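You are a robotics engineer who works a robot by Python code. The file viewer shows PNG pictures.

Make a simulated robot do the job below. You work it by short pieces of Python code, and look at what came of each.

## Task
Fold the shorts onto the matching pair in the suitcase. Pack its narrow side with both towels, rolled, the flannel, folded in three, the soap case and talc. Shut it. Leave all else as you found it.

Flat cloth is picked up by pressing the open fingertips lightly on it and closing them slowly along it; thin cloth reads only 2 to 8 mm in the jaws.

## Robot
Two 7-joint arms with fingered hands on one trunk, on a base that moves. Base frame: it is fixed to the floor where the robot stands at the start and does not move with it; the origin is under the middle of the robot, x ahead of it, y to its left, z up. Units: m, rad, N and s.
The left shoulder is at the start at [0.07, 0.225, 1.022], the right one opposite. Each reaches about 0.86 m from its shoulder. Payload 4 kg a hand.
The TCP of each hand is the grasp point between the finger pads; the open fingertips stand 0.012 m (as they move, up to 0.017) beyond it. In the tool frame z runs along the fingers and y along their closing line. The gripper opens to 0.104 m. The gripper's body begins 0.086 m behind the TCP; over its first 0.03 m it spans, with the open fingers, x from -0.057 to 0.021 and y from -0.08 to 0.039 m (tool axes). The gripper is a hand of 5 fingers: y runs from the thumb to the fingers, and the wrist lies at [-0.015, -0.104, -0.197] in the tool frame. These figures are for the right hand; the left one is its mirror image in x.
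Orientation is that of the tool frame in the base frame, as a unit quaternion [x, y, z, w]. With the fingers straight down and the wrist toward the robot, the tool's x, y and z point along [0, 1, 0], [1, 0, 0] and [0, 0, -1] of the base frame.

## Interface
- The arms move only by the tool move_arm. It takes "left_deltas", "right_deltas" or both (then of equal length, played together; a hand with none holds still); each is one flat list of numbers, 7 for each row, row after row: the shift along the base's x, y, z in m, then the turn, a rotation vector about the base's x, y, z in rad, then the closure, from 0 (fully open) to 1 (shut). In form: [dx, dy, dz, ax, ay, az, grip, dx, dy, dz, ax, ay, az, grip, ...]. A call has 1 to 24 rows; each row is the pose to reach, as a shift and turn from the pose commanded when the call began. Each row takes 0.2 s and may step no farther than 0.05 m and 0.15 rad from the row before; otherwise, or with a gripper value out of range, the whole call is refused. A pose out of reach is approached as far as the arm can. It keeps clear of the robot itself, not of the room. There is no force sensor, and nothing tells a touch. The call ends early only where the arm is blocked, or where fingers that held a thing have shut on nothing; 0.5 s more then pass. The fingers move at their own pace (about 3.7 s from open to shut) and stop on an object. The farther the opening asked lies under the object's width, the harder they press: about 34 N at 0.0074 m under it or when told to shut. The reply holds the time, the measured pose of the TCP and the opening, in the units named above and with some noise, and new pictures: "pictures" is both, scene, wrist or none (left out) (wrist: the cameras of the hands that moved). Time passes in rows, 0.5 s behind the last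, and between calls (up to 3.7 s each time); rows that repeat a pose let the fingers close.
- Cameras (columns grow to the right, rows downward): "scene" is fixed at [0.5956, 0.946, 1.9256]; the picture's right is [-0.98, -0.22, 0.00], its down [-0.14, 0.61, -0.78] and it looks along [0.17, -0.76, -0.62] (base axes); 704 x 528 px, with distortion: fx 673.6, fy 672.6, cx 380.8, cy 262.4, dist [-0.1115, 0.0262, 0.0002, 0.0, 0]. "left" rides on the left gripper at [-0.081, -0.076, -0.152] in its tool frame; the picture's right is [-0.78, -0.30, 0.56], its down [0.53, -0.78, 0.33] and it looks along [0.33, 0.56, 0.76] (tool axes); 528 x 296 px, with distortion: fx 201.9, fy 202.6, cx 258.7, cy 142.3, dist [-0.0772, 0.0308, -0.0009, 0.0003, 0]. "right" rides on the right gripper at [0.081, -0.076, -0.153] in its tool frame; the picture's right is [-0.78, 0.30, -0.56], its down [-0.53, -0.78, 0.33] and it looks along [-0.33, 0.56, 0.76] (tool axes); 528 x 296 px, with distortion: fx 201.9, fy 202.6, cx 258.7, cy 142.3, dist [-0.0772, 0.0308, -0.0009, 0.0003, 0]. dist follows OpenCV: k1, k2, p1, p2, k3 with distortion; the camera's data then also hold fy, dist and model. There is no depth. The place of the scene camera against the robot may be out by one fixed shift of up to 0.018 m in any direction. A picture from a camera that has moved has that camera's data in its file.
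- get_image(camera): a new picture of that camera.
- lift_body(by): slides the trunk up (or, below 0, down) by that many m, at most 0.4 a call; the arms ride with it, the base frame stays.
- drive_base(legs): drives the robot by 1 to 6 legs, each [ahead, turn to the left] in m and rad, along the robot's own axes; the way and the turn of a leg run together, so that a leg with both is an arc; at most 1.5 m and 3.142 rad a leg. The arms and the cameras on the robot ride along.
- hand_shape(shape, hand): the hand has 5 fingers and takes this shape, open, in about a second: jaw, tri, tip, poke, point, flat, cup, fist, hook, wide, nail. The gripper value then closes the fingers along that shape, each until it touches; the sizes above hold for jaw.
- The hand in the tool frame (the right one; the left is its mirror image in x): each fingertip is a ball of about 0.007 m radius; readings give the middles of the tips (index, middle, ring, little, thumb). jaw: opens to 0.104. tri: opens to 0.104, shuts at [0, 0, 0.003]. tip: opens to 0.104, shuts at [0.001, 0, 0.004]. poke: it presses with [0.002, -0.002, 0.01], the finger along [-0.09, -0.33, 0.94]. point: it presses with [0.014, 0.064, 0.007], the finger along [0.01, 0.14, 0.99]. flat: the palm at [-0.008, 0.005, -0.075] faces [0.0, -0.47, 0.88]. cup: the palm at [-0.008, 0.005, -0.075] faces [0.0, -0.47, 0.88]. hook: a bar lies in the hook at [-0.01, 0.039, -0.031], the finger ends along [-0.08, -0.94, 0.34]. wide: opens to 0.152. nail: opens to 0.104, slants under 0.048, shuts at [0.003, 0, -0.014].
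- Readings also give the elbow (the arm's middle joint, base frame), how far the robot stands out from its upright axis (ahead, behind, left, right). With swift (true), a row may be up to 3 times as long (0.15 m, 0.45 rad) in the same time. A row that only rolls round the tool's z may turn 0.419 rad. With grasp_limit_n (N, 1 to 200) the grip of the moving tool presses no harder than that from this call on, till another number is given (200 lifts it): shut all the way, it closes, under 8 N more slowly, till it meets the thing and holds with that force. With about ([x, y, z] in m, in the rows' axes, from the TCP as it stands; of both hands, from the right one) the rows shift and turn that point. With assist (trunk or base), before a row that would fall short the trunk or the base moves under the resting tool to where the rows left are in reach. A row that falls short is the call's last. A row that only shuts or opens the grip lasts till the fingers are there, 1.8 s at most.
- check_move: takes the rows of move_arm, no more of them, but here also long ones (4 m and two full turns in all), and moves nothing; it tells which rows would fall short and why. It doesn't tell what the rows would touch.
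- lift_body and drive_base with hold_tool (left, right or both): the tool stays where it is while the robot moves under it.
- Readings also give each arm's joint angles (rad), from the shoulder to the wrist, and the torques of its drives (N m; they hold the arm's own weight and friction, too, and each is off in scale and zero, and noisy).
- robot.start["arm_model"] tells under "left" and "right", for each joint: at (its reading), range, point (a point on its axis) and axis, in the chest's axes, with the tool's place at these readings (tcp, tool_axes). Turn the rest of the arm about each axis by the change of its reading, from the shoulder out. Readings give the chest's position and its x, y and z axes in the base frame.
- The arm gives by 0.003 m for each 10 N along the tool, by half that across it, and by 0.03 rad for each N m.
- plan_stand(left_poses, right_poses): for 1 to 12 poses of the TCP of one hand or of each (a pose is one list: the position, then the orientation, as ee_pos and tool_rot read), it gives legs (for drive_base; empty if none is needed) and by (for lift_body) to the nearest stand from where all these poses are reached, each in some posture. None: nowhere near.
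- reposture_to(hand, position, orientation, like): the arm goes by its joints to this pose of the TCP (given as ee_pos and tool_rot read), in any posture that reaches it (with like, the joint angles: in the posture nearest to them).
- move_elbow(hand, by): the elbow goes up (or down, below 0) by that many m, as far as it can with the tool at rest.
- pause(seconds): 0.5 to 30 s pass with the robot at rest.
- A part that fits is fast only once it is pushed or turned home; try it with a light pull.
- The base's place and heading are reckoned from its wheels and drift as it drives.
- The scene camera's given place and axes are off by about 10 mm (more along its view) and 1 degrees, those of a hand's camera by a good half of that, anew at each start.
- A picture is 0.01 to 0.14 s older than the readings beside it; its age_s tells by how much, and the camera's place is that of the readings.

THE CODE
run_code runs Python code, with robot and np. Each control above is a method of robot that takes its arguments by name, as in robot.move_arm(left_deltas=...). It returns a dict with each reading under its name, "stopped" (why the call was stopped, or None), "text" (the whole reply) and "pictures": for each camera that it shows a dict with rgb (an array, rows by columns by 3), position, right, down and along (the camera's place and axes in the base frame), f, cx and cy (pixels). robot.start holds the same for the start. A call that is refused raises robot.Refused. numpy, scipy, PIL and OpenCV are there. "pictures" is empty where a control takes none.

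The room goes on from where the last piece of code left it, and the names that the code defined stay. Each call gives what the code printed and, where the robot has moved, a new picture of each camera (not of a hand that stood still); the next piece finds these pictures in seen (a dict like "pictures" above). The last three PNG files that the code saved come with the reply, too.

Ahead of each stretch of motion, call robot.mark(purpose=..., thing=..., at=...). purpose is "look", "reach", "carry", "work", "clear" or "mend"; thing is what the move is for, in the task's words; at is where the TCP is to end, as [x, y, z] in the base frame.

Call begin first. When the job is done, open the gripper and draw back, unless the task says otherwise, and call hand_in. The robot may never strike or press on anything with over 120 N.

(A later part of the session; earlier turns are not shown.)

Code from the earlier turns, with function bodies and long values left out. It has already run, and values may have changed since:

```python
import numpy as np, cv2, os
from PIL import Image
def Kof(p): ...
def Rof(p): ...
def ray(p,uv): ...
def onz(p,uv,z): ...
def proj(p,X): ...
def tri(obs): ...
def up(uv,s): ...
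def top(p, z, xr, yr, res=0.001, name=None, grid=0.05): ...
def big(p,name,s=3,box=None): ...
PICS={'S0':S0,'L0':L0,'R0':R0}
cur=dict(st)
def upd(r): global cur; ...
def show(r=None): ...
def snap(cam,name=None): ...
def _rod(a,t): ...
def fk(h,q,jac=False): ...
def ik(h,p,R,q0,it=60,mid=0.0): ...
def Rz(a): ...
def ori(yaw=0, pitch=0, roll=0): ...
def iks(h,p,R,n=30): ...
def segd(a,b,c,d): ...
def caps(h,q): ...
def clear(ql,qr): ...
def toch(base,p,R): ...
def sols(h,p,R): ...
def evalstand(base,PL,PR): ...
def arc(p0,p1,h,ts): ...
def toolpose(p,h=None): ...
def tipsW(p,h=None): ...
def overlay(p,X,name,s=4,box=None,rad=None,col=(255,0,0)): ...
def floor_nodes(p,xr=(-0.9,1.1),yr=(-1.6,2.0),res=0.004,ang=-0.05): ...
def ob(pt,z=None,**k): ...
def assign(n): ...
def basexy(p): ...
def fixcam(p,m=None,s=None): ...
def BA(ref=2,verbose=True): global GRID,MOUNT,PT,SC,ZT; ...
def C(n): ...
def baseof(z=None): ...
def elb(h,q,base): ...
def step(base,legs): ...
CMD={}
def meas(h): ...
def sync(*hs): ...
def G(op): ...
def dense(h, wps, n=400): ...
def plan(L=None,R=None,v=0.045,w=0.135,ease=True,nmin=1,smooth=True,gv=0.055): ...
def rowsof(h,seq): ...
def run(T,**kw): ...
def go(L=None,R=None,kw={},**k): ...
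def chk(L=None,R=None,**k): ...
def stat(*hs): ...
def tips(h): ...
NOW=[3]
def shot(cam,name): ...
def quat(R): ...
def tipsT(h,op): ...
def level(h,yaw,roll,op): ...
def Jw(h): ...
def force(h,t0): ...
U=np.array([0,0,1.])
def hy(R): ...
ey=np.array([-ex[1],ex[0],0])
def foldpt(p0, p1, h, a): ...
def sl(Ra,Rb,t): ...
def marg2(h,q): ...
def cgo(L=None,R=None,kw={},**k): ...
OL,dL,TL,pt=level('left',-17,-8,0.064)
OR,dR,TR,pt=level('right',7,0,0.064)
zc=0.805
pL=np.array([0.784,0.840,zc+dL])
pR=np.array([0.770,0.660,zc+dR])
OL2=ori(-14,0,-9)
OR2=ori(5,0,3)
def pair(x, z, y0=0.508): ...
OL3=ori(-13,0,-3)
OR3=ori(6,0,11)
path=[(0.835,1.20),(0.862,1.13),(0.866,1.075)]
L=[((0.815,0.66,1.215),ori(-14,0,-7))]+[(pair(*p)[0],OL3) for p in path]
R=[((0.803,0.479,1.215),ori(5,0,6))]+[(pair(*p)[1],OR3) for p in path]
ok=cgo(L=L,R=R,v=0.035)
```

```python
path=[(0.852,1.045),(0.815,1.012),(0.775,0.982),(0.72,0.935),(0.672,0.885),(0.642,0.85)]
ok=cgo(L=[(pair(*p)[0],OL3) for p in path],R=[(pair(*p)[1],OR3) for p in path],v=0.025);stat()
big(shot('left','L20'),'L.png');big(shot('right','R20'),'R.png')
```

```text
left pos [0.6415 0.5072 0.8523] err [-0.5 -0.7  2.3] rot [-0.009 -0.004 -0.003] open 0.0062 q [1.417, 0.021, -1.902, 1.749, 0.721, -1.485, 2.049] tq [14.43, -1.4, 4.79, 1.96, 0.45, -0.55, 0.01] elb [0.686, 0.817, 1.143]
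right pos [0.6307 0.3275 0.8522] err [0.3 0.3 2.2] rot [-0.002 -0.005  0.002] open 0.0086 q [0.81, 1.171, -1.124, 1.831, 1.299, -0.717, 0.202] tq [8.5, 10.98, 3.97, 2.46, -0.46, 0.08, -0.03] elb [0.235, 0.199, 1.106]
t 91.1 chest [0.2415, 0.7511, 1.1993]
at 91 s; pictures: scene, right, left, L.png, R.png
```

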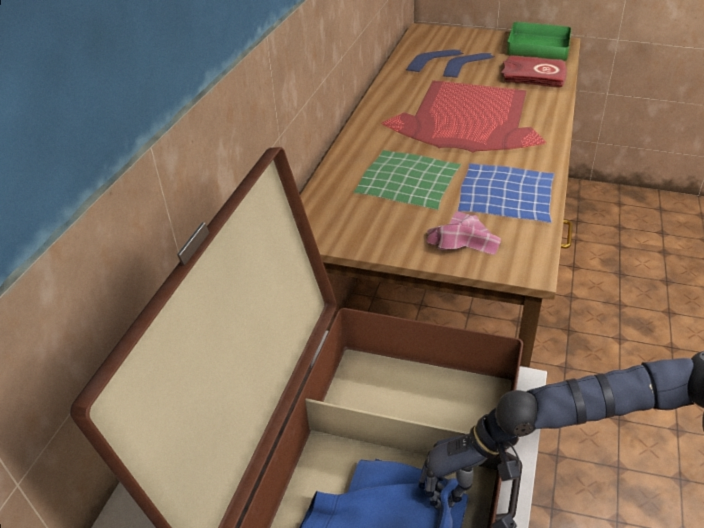

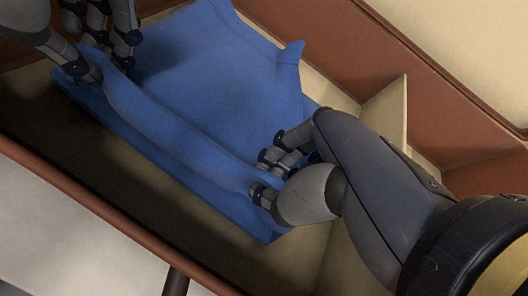

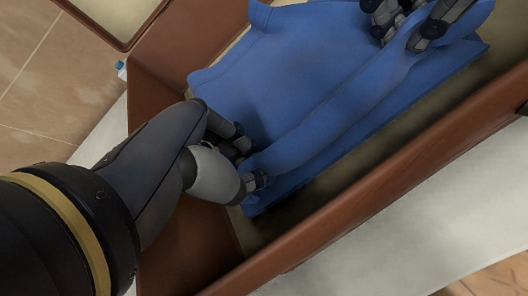

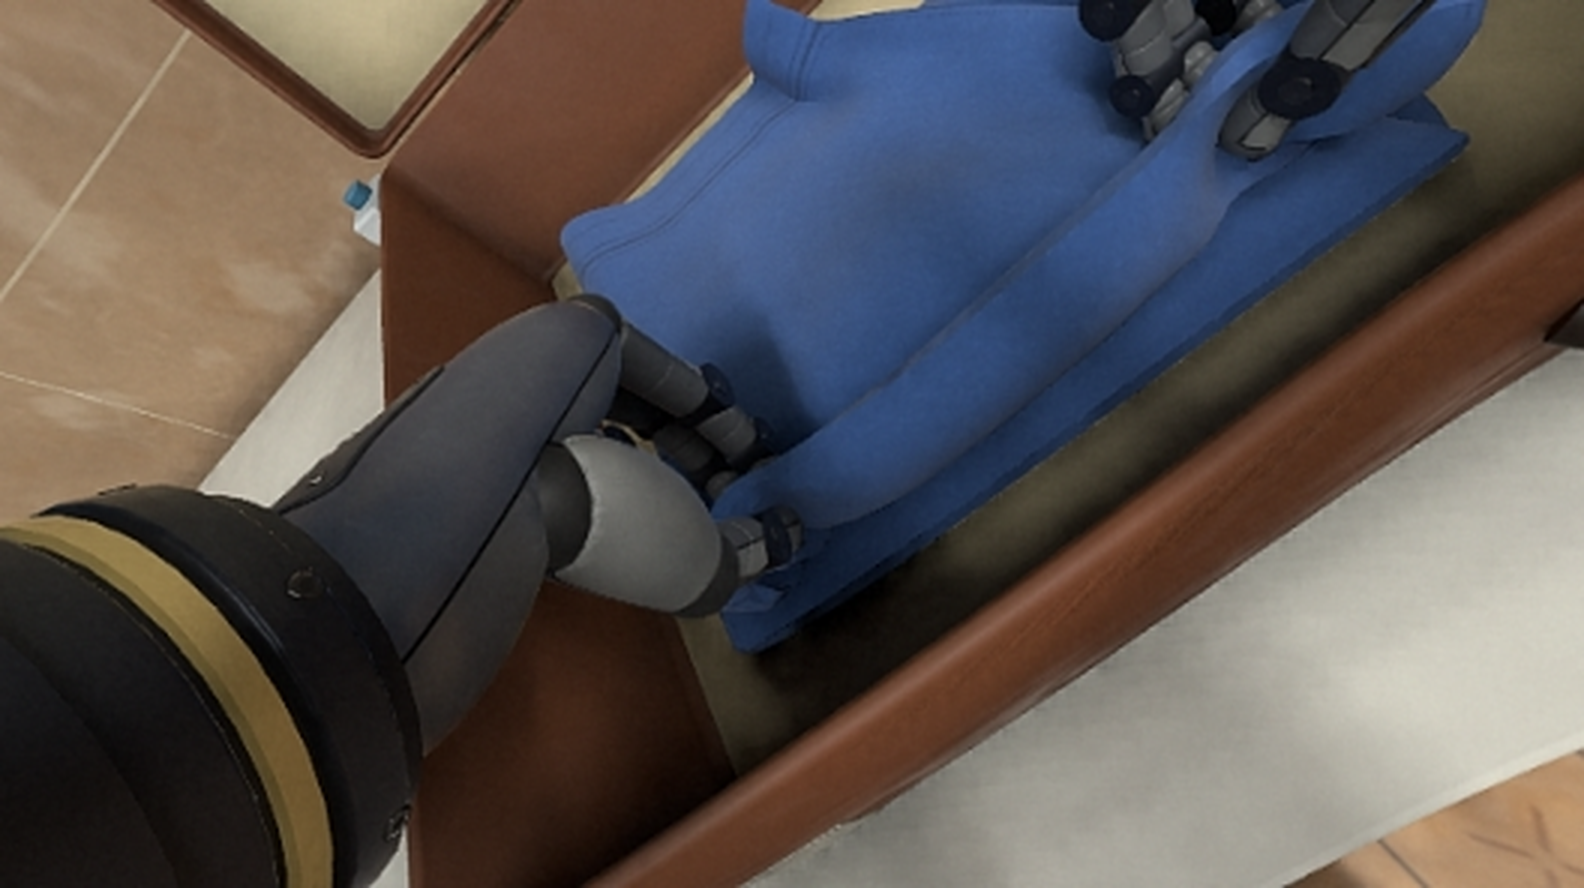

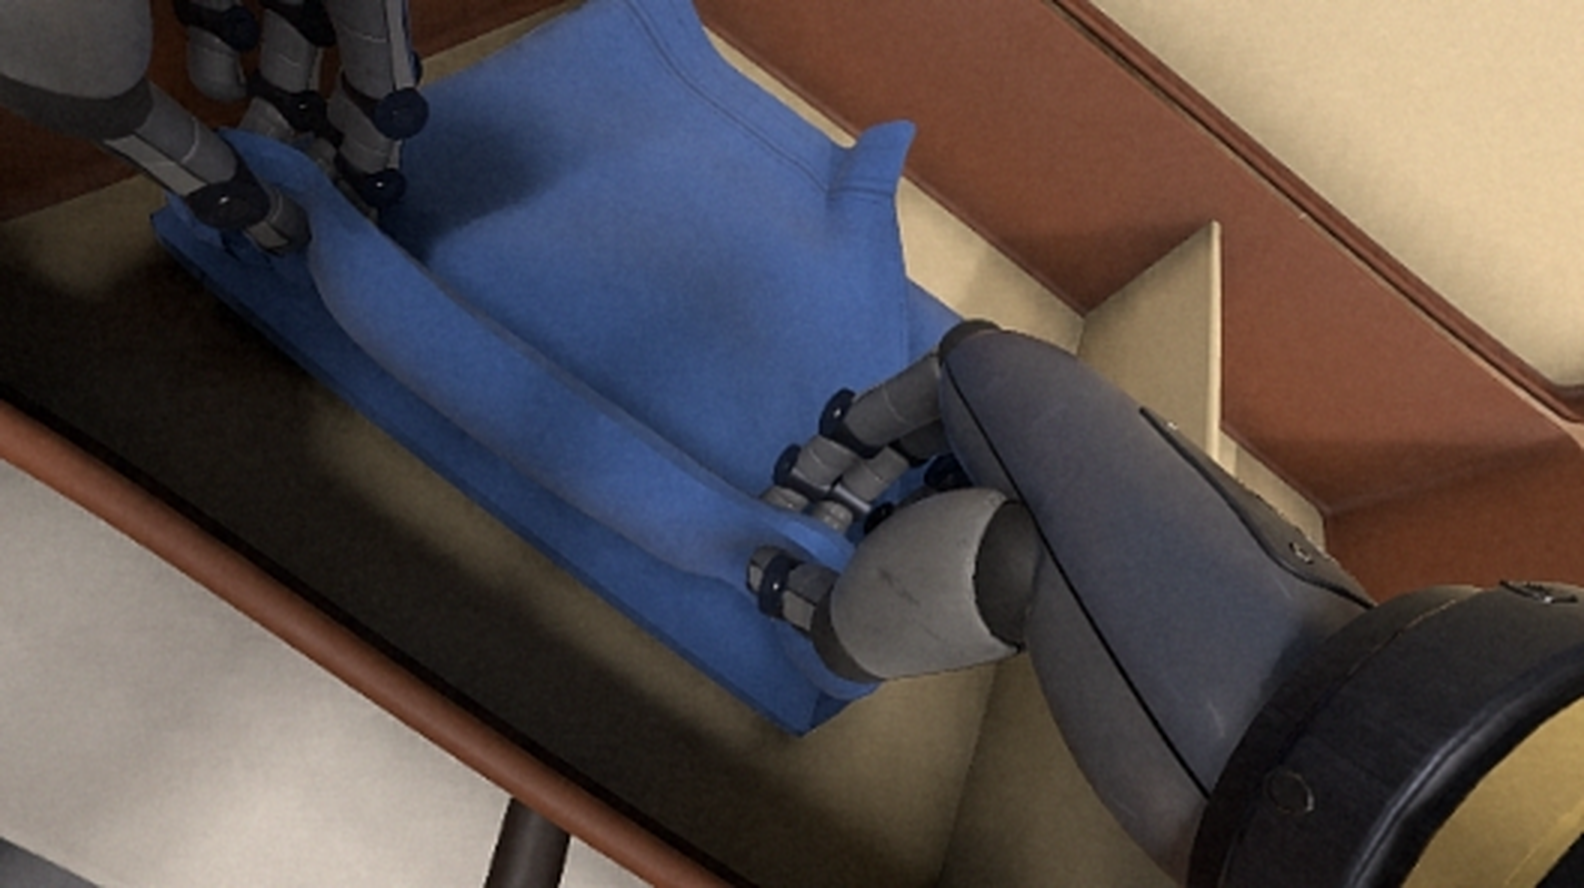

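```python
robot.mark(purpose='clear',thing='shorts',at=[0.70,0.55,1.05])
l0,r0=pair(0.636,0.858);l1,r1=pair(0.638,0.90)
ok=cgo(L=[(l0,None,G(0.036)),(l1,None,G(0.04)),((0.68,0.54,1.02),ori(-10,0,0),G(0.05))],R=[(r0,None,G(0.036)),(r1,None,G(0.04)),((0.67,0.31,1.02),ori(0,0,0),G(0.05))],v=0.035);stat()
big(shot('left','L21'),'L.png');big(shot('right','R21'),'R.png');top(C('R21'),0.835,(0.5,1.0),(0.1,0.65),0.0006,'tR.png',0.05);
```

```text
left pos [0.68   0.5397 1.0209] err [ 0.  -0.3  0.9] rot [ 0.     0.003 -0.002] open 0.0494 q [1.716, 0.155, -1.648, 1.855, 1.08, -1.669, 1.857] tq [17.87, -0.88, 7.96, 0.75, -0.46, -0.17, 0.2] elb [0.701, 0.858, 1.244]
right pos [0.6693 0.3098 1.0214] err [-0.7 -0.2  1.4] rot [-0.001  0.001  0.   ] open 0.049 q [1.204, 1.105, -1.049, 1.916, 1.22, -1.213, 0.428] tq [11.65, 3.52, 5.22, 1.56, -0.48, 0.7, 0.04] elb [0.281, 0.192, 1.149]
t 94.2 chest [0.2416, 0.7507, 1.1982]
at 94 s; pictures: scene, right, left, L.png, R.png, tR.png
```

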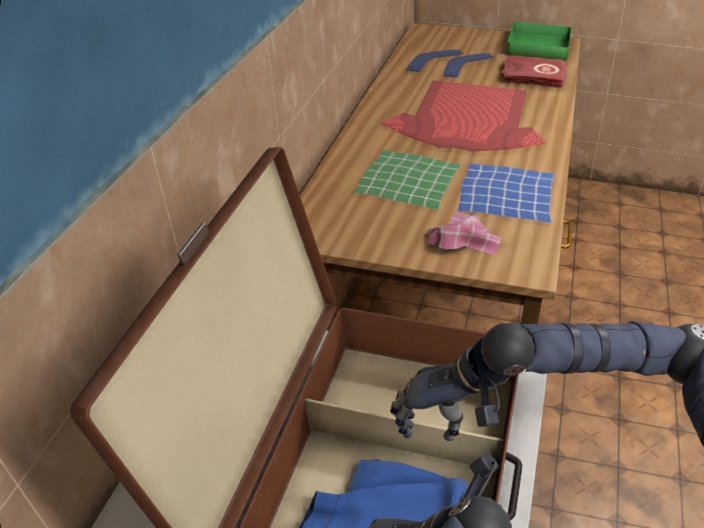

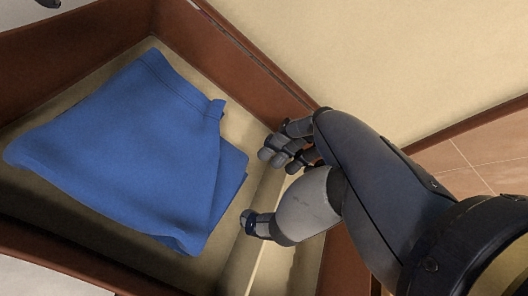

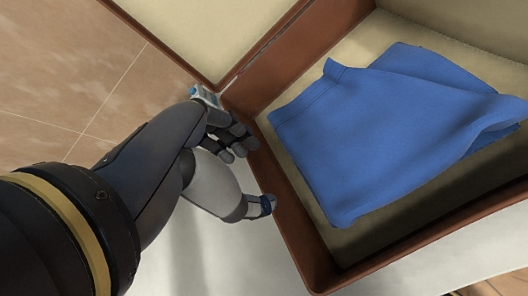

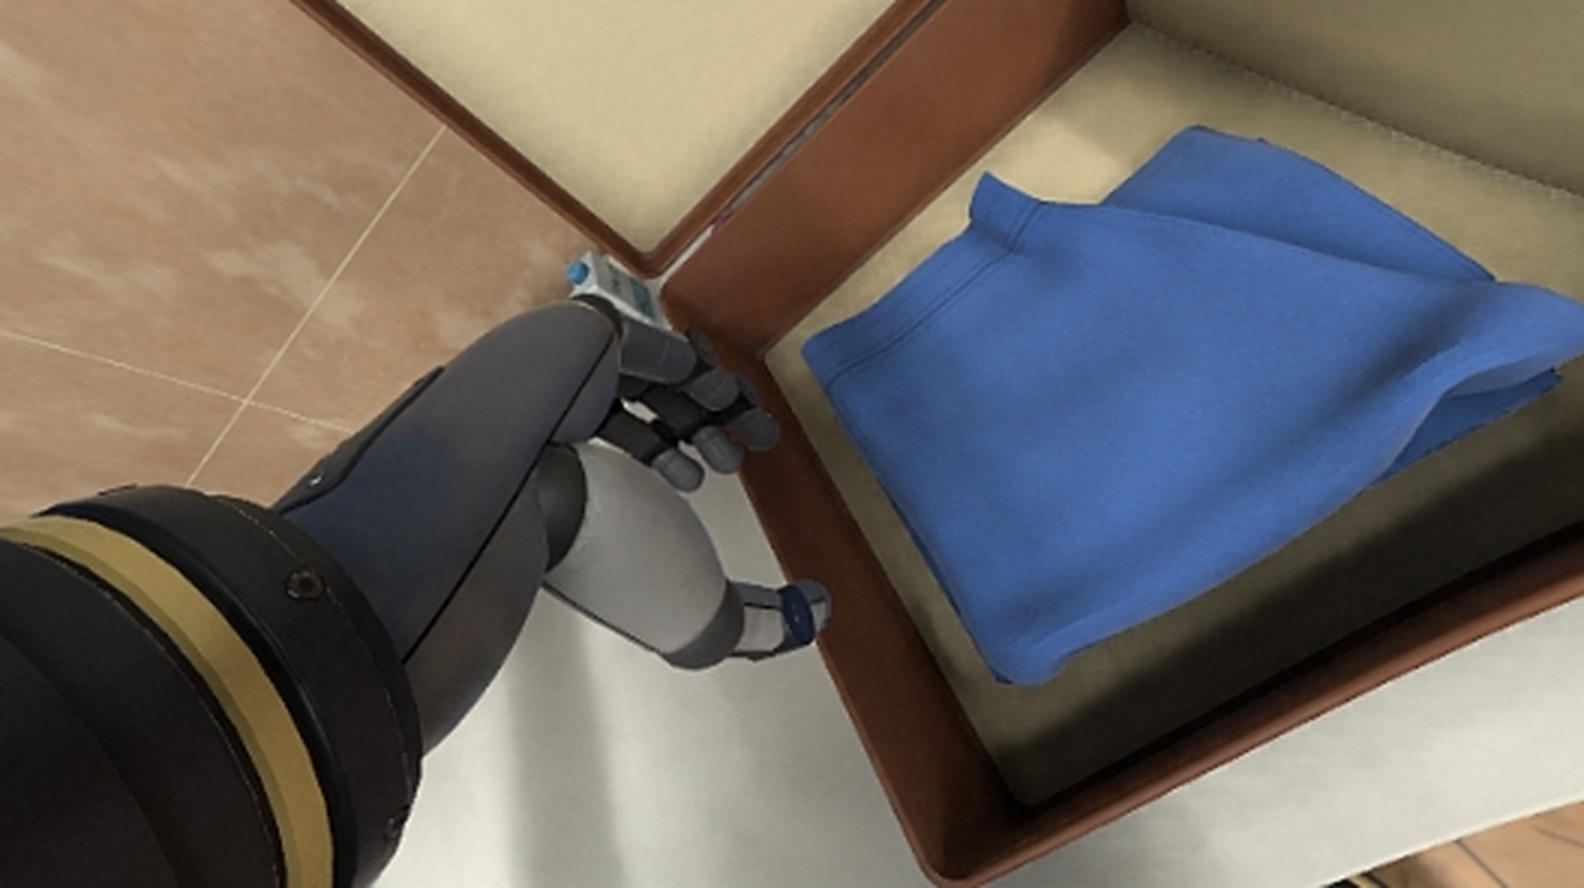

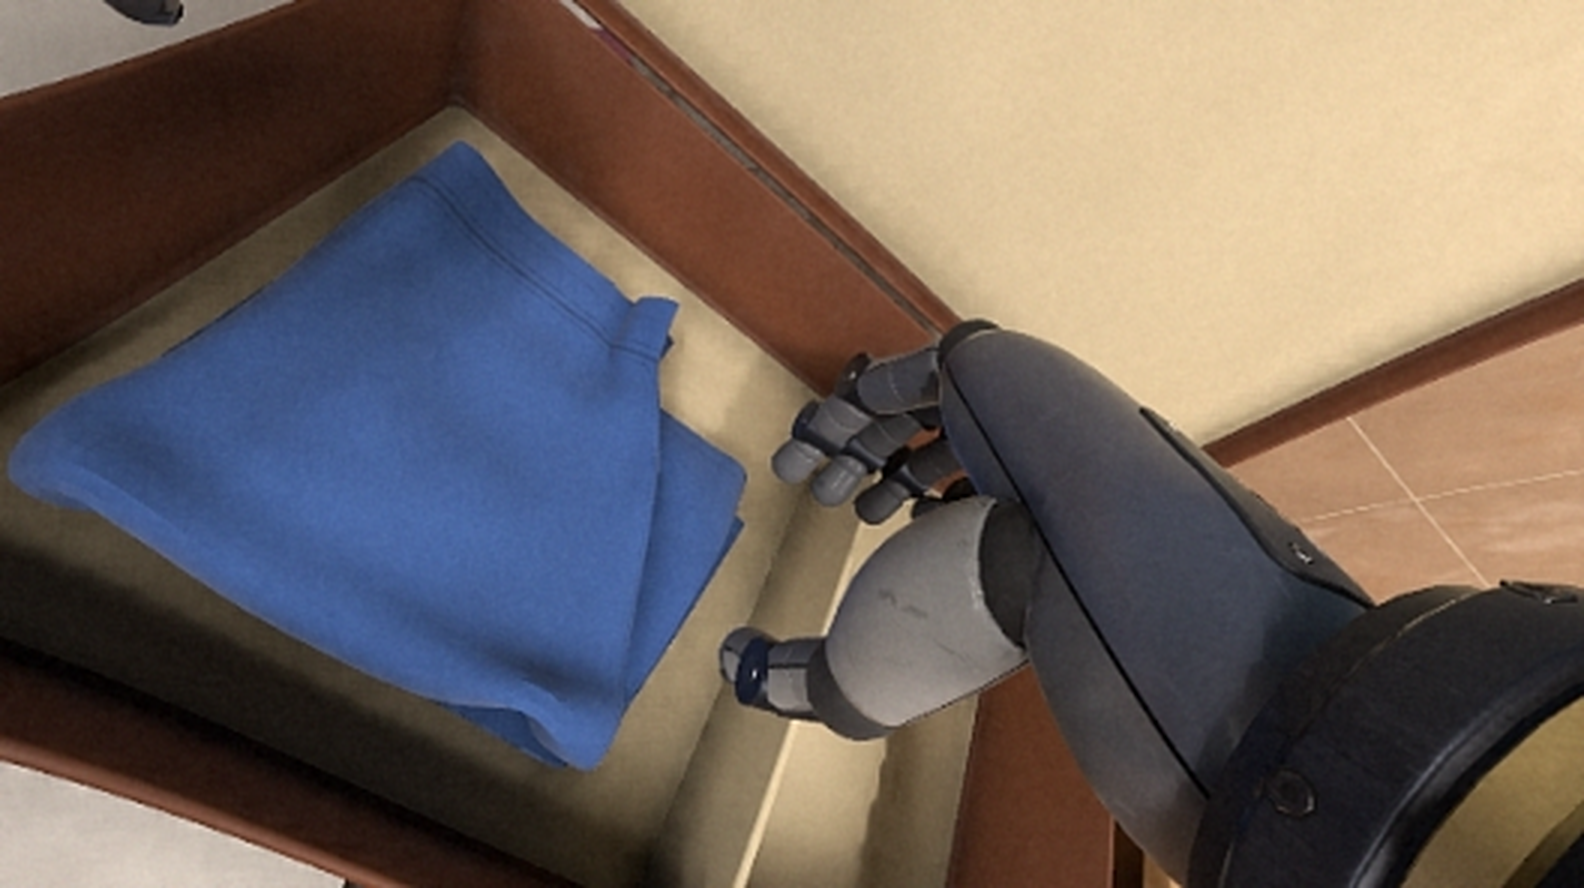

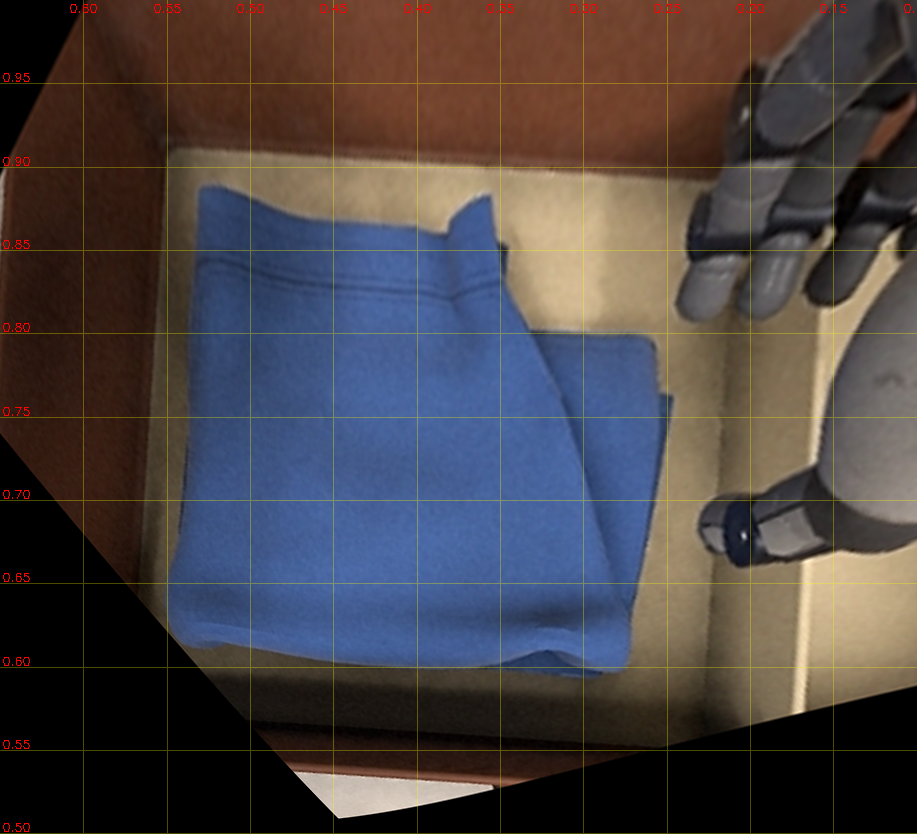

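```python
import shutil, importlib.util as iu
print(shutil.which('gcc'), shutil.which('cc'), iu.find_spec('numba'), os.cpu_count())
def crop(p,box,s): 
    im=Image.fromarray(p['rgb']).crop(box);return np.array(im.resize((int(im.width*s),int(im.height*s)),Image.LANCZOS))
def mosaic(ims,name,n=2):
    H=max(i.shape[0] for i in ims);W=max(i.shape[1] for i in ims);m=int(np.ceil(len(ims)/n));o=np.zeros((H*m,W*n,3),np.uint8)
    for k,i in enumerate(ims): o[(k//n)*H:(k//n)*H+i.shape[0],(k%n)*W:(k%n)*W+i.shape[1]]=i
    Image.fromarray(o).save(name)
mosaic([crop(PICS['R4'],(175,0,315,155),5),crop(PICS['R6'],(220,0,360,130),5),crop(PICS['R10'],(260,0,350,85),8),crop(PICS['L3'],(265,45,400,145),5.5)],'m.png')
```

```text
None None None 2
at 94 s; pictures: m.png
```

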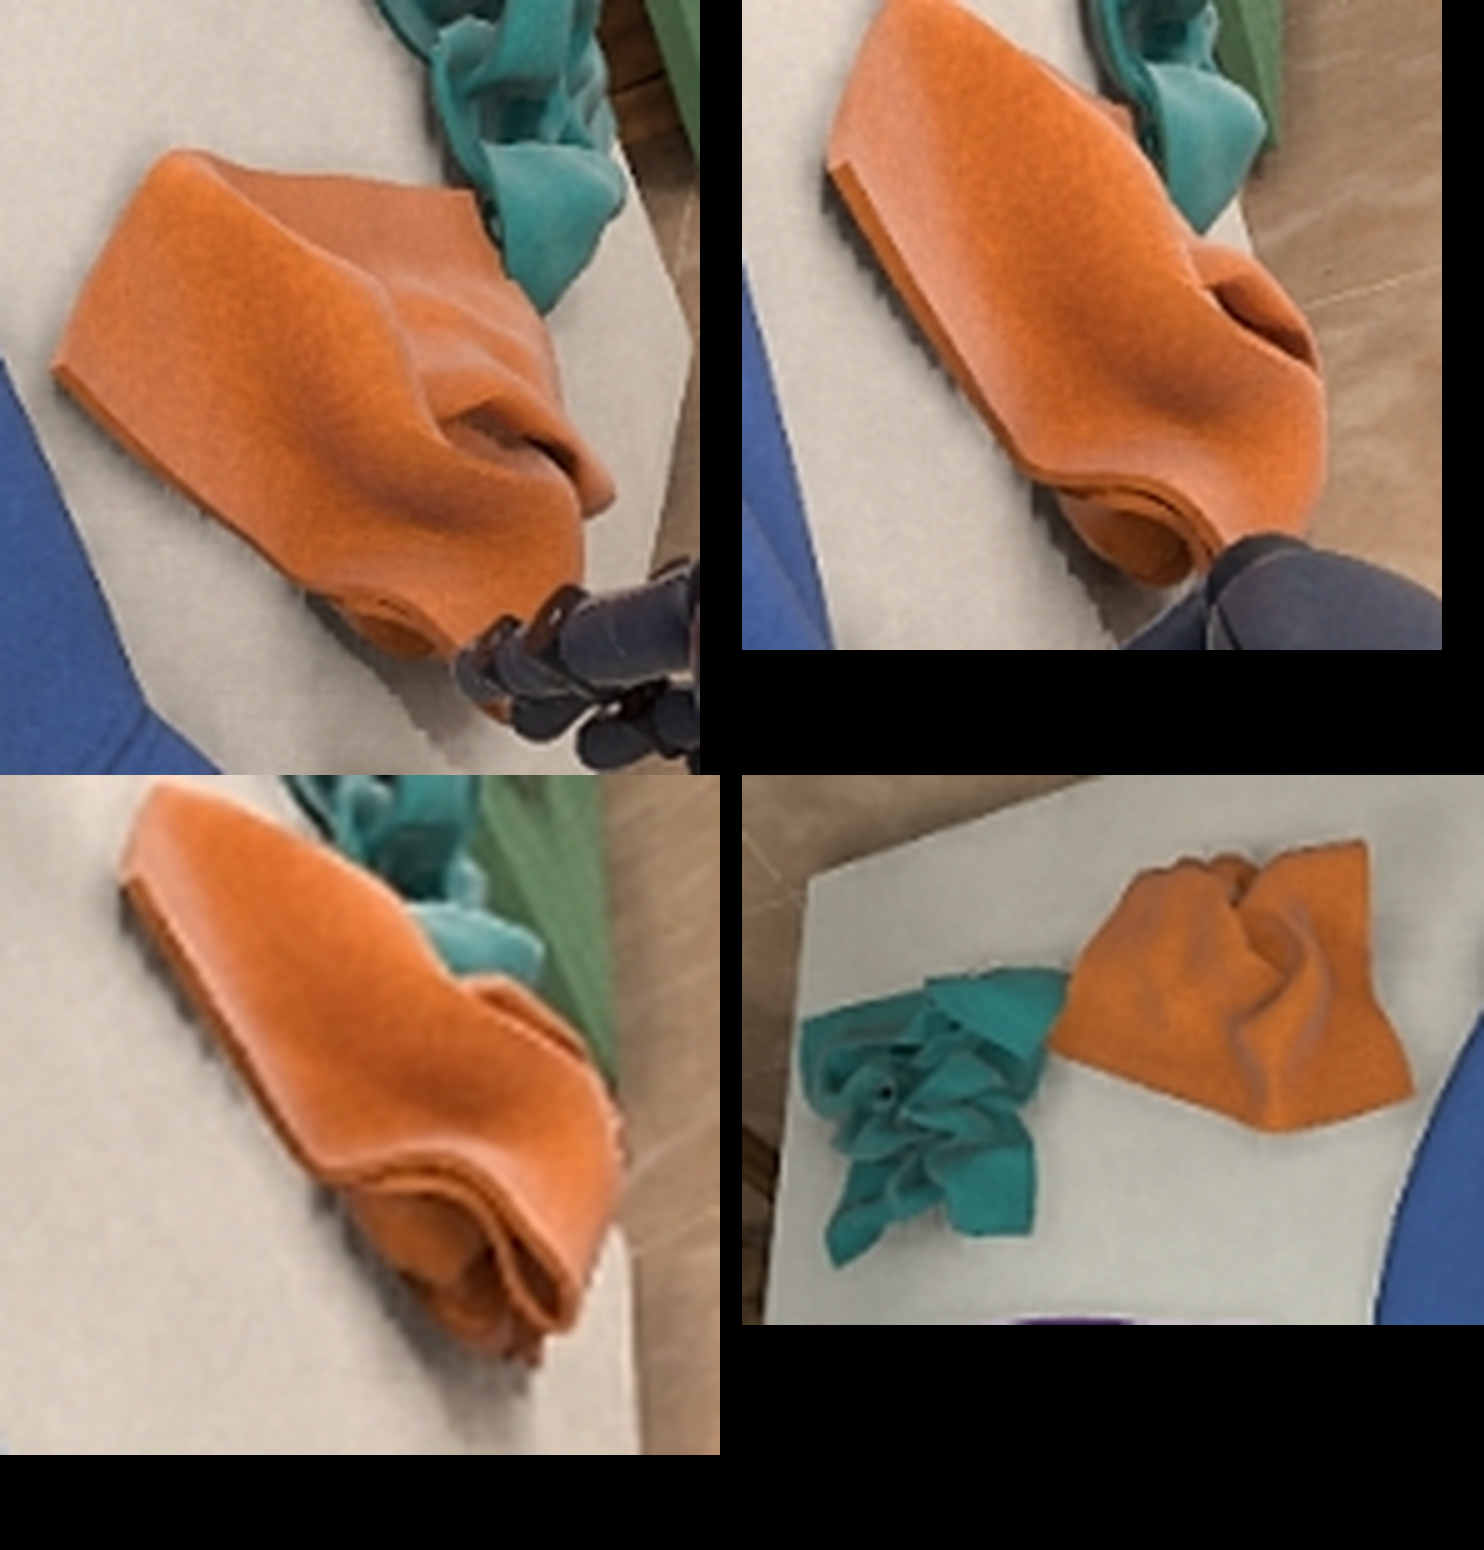

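```python
def wrap(a): return (a+np.pi)%(2*np.pi)-np.pi
def goto(x,y,th,back=False,**kw):
    b=baseof();d=np.hypot(x-b[0],y-b[1]);a=np.arctan2(y-b[1],x-b[0])
    if back:a=wrap(a+np.pi);d=-d
    legs=[[0,float(wrap(a-b[2]))],[float(d),0],[0,float(wrap(th-a))]]
    legs=[l for l in legs if abs(l[0])>0.005 or abs(l[1])>0.01]
    r=upd(robot.drive_base(legs=legs,**kw));sync();NOW[0]+=1;print(legs,r['stopped'],np.round(baseof(),3));return r
robot.mark(purpose='reach',thing='orange towel',at=[1.0,1.19,0.93])
goto(0.33,1.10,-0.05)
stat()
L=[((0.90,1.22,1.02),ori(-20,0,-3),G(0.05)),((1.03,1.34,0.95),ori(-36,0,-8),G(0.05))]
R=[((0.91,0.98,1.02),ori(5,0,0),G(0.05)),((0.975,1.16,0.95),ori(0,0,6),G(0.05))]
cgo(L=L,R=R);stat()
big(shot('left','L22'),'L.png');big(shot('right','R22'),'R.png')
```

```text
[[0, 1.669404606095915], [0.360312433868164, 0], [0, -1.3729232183316071]] None [ 0.334  1.099 -0.07   1.198]
left pos [0.8131 1.0154 1.0211] err [0. 0. 0.] rot [0. 0. 0.] open 0.0494 q [1.716, 0.155, -1.646, 1.859, 1.075, -1.67, 1.861] tq [18.07, -0.45, 7.89, 0.0, -0.48, -0.14, 0.16] elb [0.747, 1.327, 1.244]
right pos [0.8667 0.7919 1.0208] err [0. 0. 0.] rot [0. 0. 0.] open 0.0491 q [1.201, 1.105, -1.045, 1.915, 1.22, -1.211, 0.426] tq [10.96, 3.53, 5.39, 2.15, -0.3, 0.83, -0.03] elb [0.524, 0.573, 1.1479]
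t 104.3 chest [0.3343, 1.0993, 1.1982]
left pos [1.03   1.3397 0.9494] err [ 0.  -0.3 -0.6] rot [-0.006  0.006  0.003] open 0.0494 q [1.435, 0.808, -1.503, 1.101, 1.847, -0.923, -0.342] tq [20.8, 0.14, 7.73, 1.34, 0.56, 0.72, 0.24] elb [0.675, 1.527, 1.166]
right pos [0.9747 1.1608 0.9501] err [-0.3  0.8  0.1] rot [-0.004  0.004  0.003] open 0.0491 q [1.279, 0.009, -1.293, 1.216, 0.675, -1.326, 1.129] tq [16.48, -2.79, 4.22, 4.27, -0.87, 0.63, -0.01] elb [0.706, 0.865, 1.108]
t 107.0 chest [0.3343, 1.0996, 1.1975]
at 107 s; pictures: scene, right, left, L.png, R.png
```

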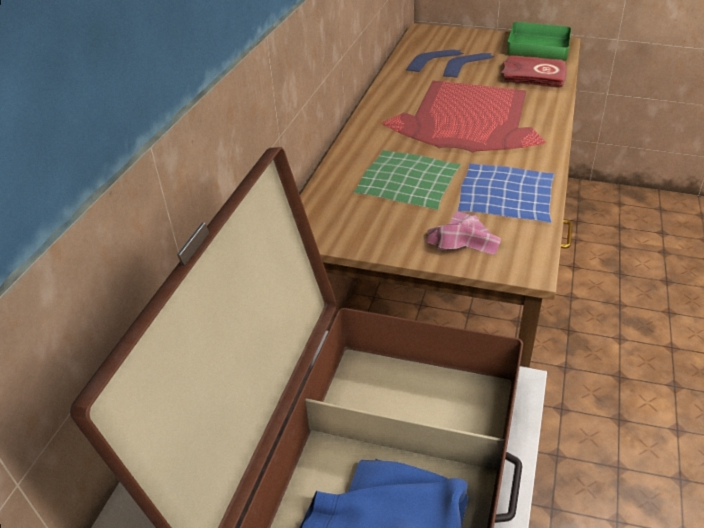

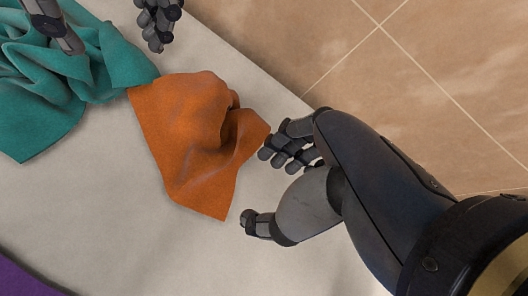

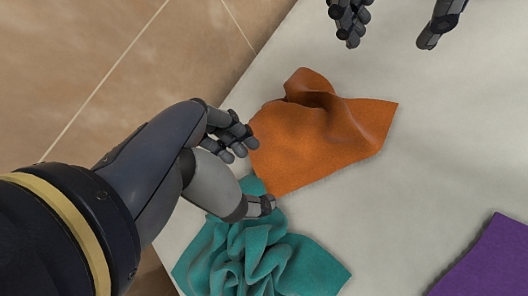

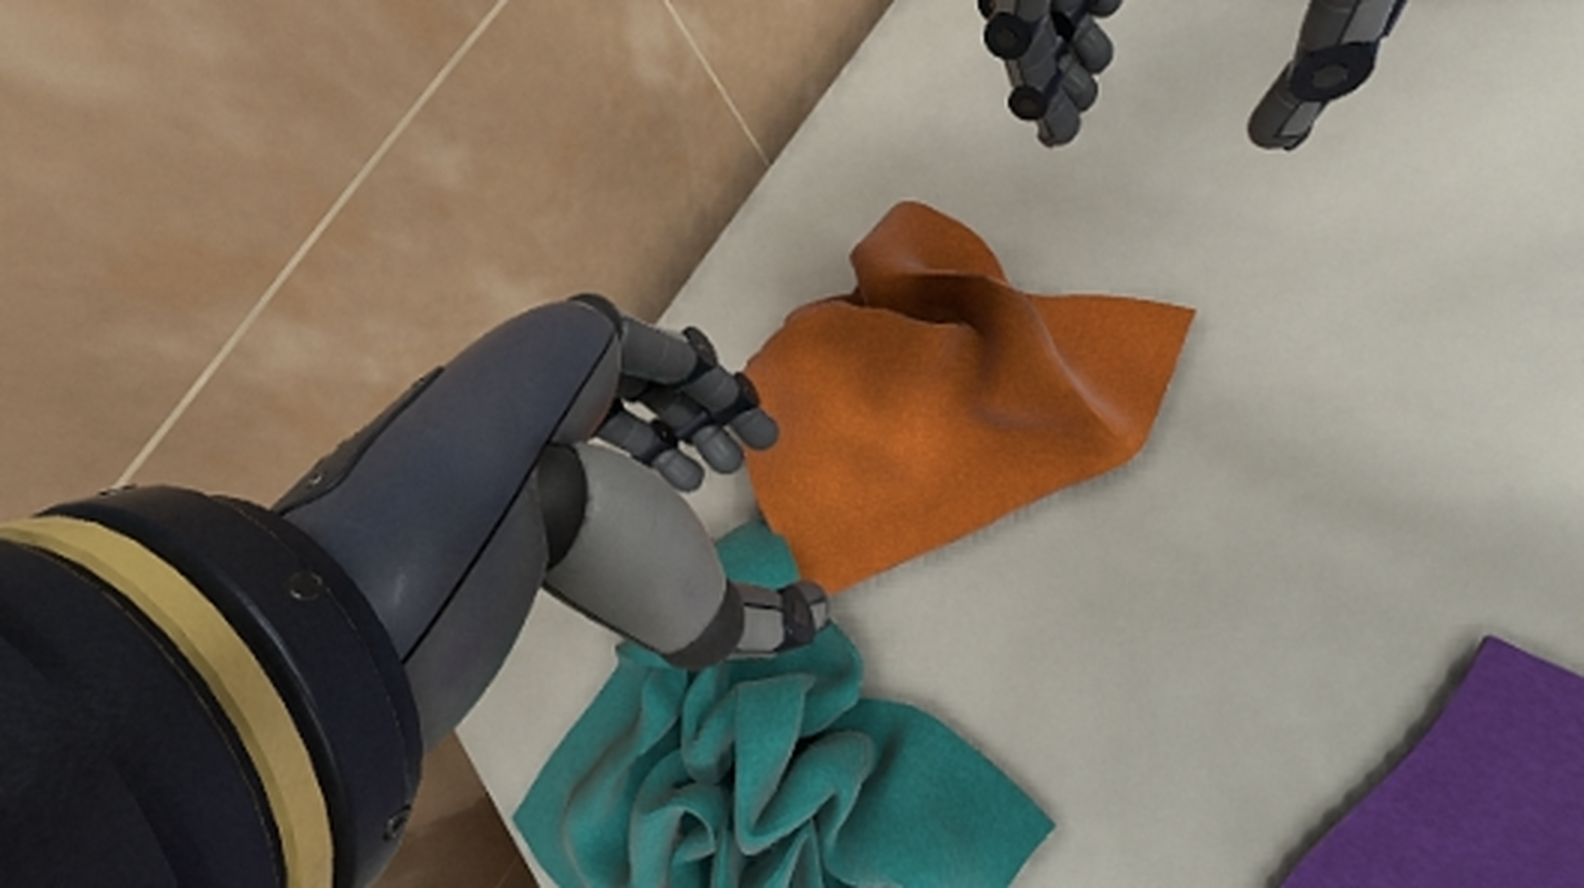

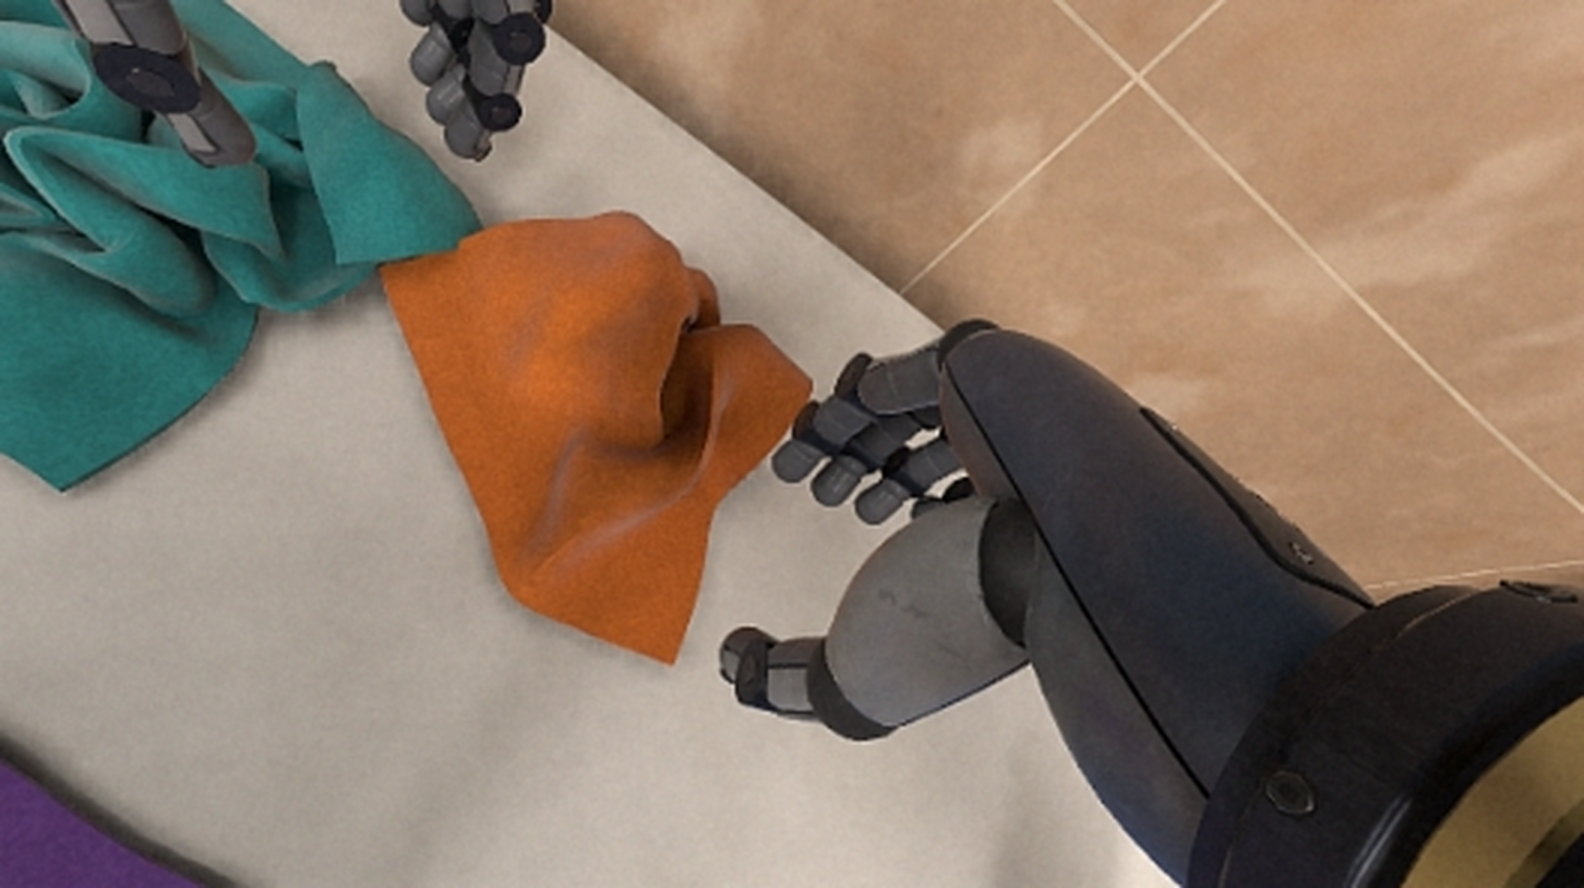

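```python
cl,cr=C('L22'),C('R22')
def t3(a,b,c1=None,c2=None):
    X,e=tri([(c1 or cl,up(a,3)),(c2 or cr,up(b,3))]);return np.r_[X,e[0]].round(4)
print('or1',t3((1196,311),(674,665)));print('ridge',t3((1138,452),(512,595)));print('teal FR',t3((1056,825),(63,491)));print('or2',t3((908,202),(812,385)))
print('orL',onz(cr,up((380,267),3),0.806),'edge pt',onz(cr,up((460,250),3),0.806),'fl',onz(cl,up((1487,635),3),0.804))
def hmap(c1,c2,xr,yr,zs,res=0.0015,win=7):
    best=None
    for z in zs:
        A=[cv2.cvtColor(top(c,z,xr,yr,res,None,0),cv2.COLOR_RGB2GRAY).astype(np.float32) for c in(c1,c2)]
        A=[np.log(a+8) for a in A];A=[a-cv2.GaussianBlur(a,(0,0),5) for a in A]
        g=lambda x:cv2.GaussianBlur(x,(0,0),win)
        n=g(A[0]*A[1])/np.sqrt(g(A[0]**2)*g(A[1]**2)+1e-9)
        if best is None:best=n;Z=np.full(n.shape,z)
        else: m=n>best;best=np.where(m,n,best);Z[m]=z
    return Z,best
xr,yr=(0.92,1.2),(1.1,1.42)
Z,b=hmap(cl,cr,xr,yr,np.arange(0.798,0.87,0.002))
xs=np.arange(xr[1],xr[0],-0.0015);ys=np.arange(yr[1],yr[0],-0.0015)
print('     ',' '.join(f'{y:5.2f}' for y in ys[::13]))
for i in range(0,len(xs),13): print(f'{xs[i]:.2f} ',' '.join(f'{(Z[i,j]-0.8)*1e3:5.0f}' if b[i,j]>0.45 else '    .' for j in range(0,len(ys),13)))
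mosaic([top(cl,0.808,xr,yr,0.0005,None,0.02),top(cr,0.808,xr,yr,0.0005,None,0.02)],'m.png')
```

```text
or1 [0.959  1.1379 0.8028 0.0003]
ridge [0.9549 1.2238 0.8096 0.0002]
teal FR [0.9202 1.3901 0.7975 0.0003]
or2 [1.1172 1.1389 0.8535 0.0014]
orL [1.071  1.3671 0.806 ] edge pt [1.1059 1.3443 0.806 ] fl [0.8275 1.2448 0.804 ]
       1.42  1.40  1.38  1.36  1.34  1.32  1.30  1.28  1.26  1.24  1.22  1.21  1.19  1.17  1.15  1.13  1.11
1.20      .     .     .     .     .     .     .     .    14    12    28    22     .     .     2    -2     .
1.18      .     .     .     .     .     .     .     .    32    34    34    30     .    28    14    -2     .
1.16      .     .     .     .     .     .     .     .    42    46    36    34    54    48    24     .     .
1.14      .     .     .     6    14     .     .     .     .    50     .     .    60    58    42     .     .
1.12      .     .     .    16    18    18     .     .     .    58     .     .    62    60    52     .     .
1.10     62     .     .     .    16    18     .     .    38    64    62    60    62    68     .     .     .
1.08     64     .     .     .     .     .     .    32    36    66    64    64    64     .     .     .     .
1.06     32    32     .     .     0     0     2     .    26     .    56    56    62     .     .     .     .
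1.04     34    22     .     .    -2    -2     0     2    22    20    36    38    58     .     0     0     .
1.02     12    12    12    -2    -2    -2    -2     0     2     .    36    38     .     4     2     2     .
1.00     12    14    -2    -2     2    -2    -2     0     0     2    20    20    18     6     4     4     .
0.99     14    16    -2    -2     2     .    -2    -2    -2    -2    20    20    16     4     6     .     .
0.97      8    -2    -2    -2     2     .     .     2    -2     0     4     6     0     2     6     .     .
0.95      .     .    -2    -2     0     .     .     .     2     2     6     0    -2     0     4     4     .
0.93      .     .    -2    -2     .     .     .     .     .     6     8     2     2     2     0     .     .
at 107 s; pictures: m.png
```

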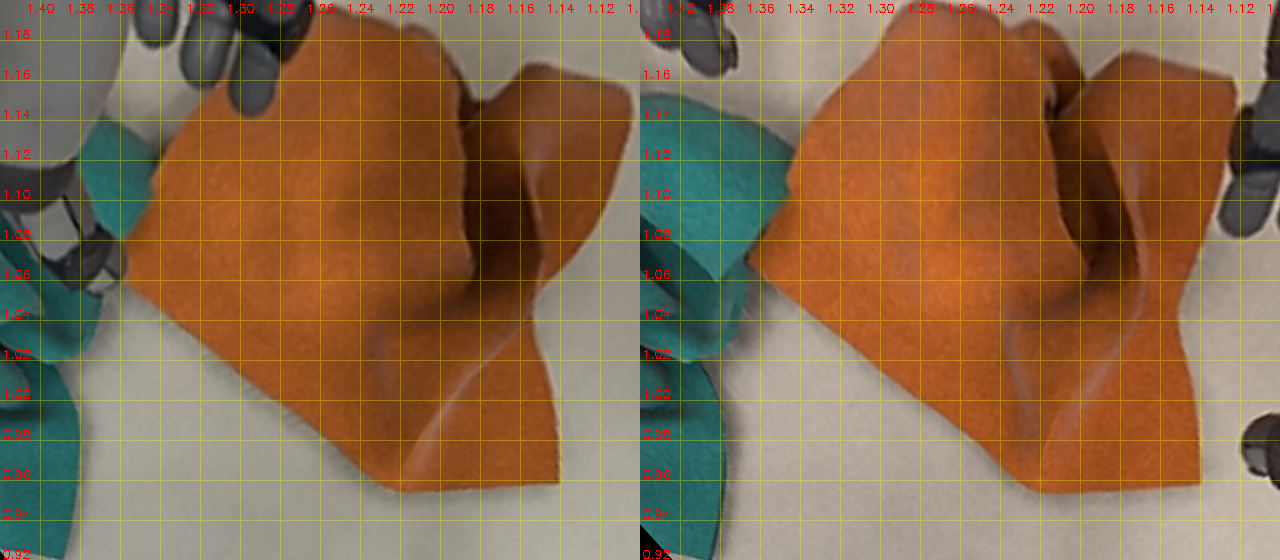

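```python
def pinchpose(h,thumb,yaw,roll,op,zc,dp=0):
    R,d,T,pt=level(h,yaw,roll,op)
    R=ori(yaw,pt+dp,roll);T=tipsT(h,op)@R.T
    p=np.array([thumb[0]-T[4,0],thumb[1]-T[4,1],zc+0.007-T[4,2]]);return p,R
op=0.04
pL,OL=pinchpose('left',(1.057,1.334),-35,-6,op,0.804,2);pR,OR=pinchpose('right',(0.970,1.171),-6,6,op,0.804,0);print(pL,pR)
robot.mark(purpose='reach',thing='orange towel',at=pL.tolist())
ok=cgo(L=[(pL+[-0.008,0.006,0.05],OL,G(op)),(pL-0.003*U,)],R=[(pR+[-0.008,0,0.05],OR,G(op)),(pR-0.003*U,)],v=0.025);stat()
for h in CMD: print(h,tips(h)[:,2]-0.007)
def two(k,boxL=(130,40,460,296),boxR=(70,40,400,296),s=2.4):
    a=shot('left',f'L{k}');b=shot('right',f'R{k}');mosaic([crop(a,boxL,s),crop(b,boxR,s)],'m.png');return a,b
two(23);
```

```text
[1.0793 1.319  0.8158] [0.9969 1.1678 0.8149]
left pos [1.0798 1.3191 0.8188] err [0.5 0.1 6. ] rot [-0.01  -0.011  0.007] open 0.0406 q [1.19, 0.524, -1.41, 0.623, 1.99, -0.707, -0.735] tq [14.9, 0.52, 2.26, 1.32, 0.02, 0.08, 0.15] elb [0.705, 1.448, 1.092]
right pos [0.9957 1.1683 0.815 ] err [-1.2  0.5  3.1] rot [0.001 0.001 0.002] open 0.0406 q [1.147, -0.124, -1.501, 0.869, 0.532, -1.026, 1.318] tq [14.45, -3.43, 2.41, 3.3, -0.4, -0.02, -0.08] elb [0.689, 0.91, 1.066]
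t 108.8 chest [0.3319, 1.0995, 1.1985]
left [0.8107 0.8097 0.8107 0.8218 0.8057]
right [0.8058 0.804  0.8064 0.8165 0.8041]
at 109 s; pictures: scene, right, left, m.png
```

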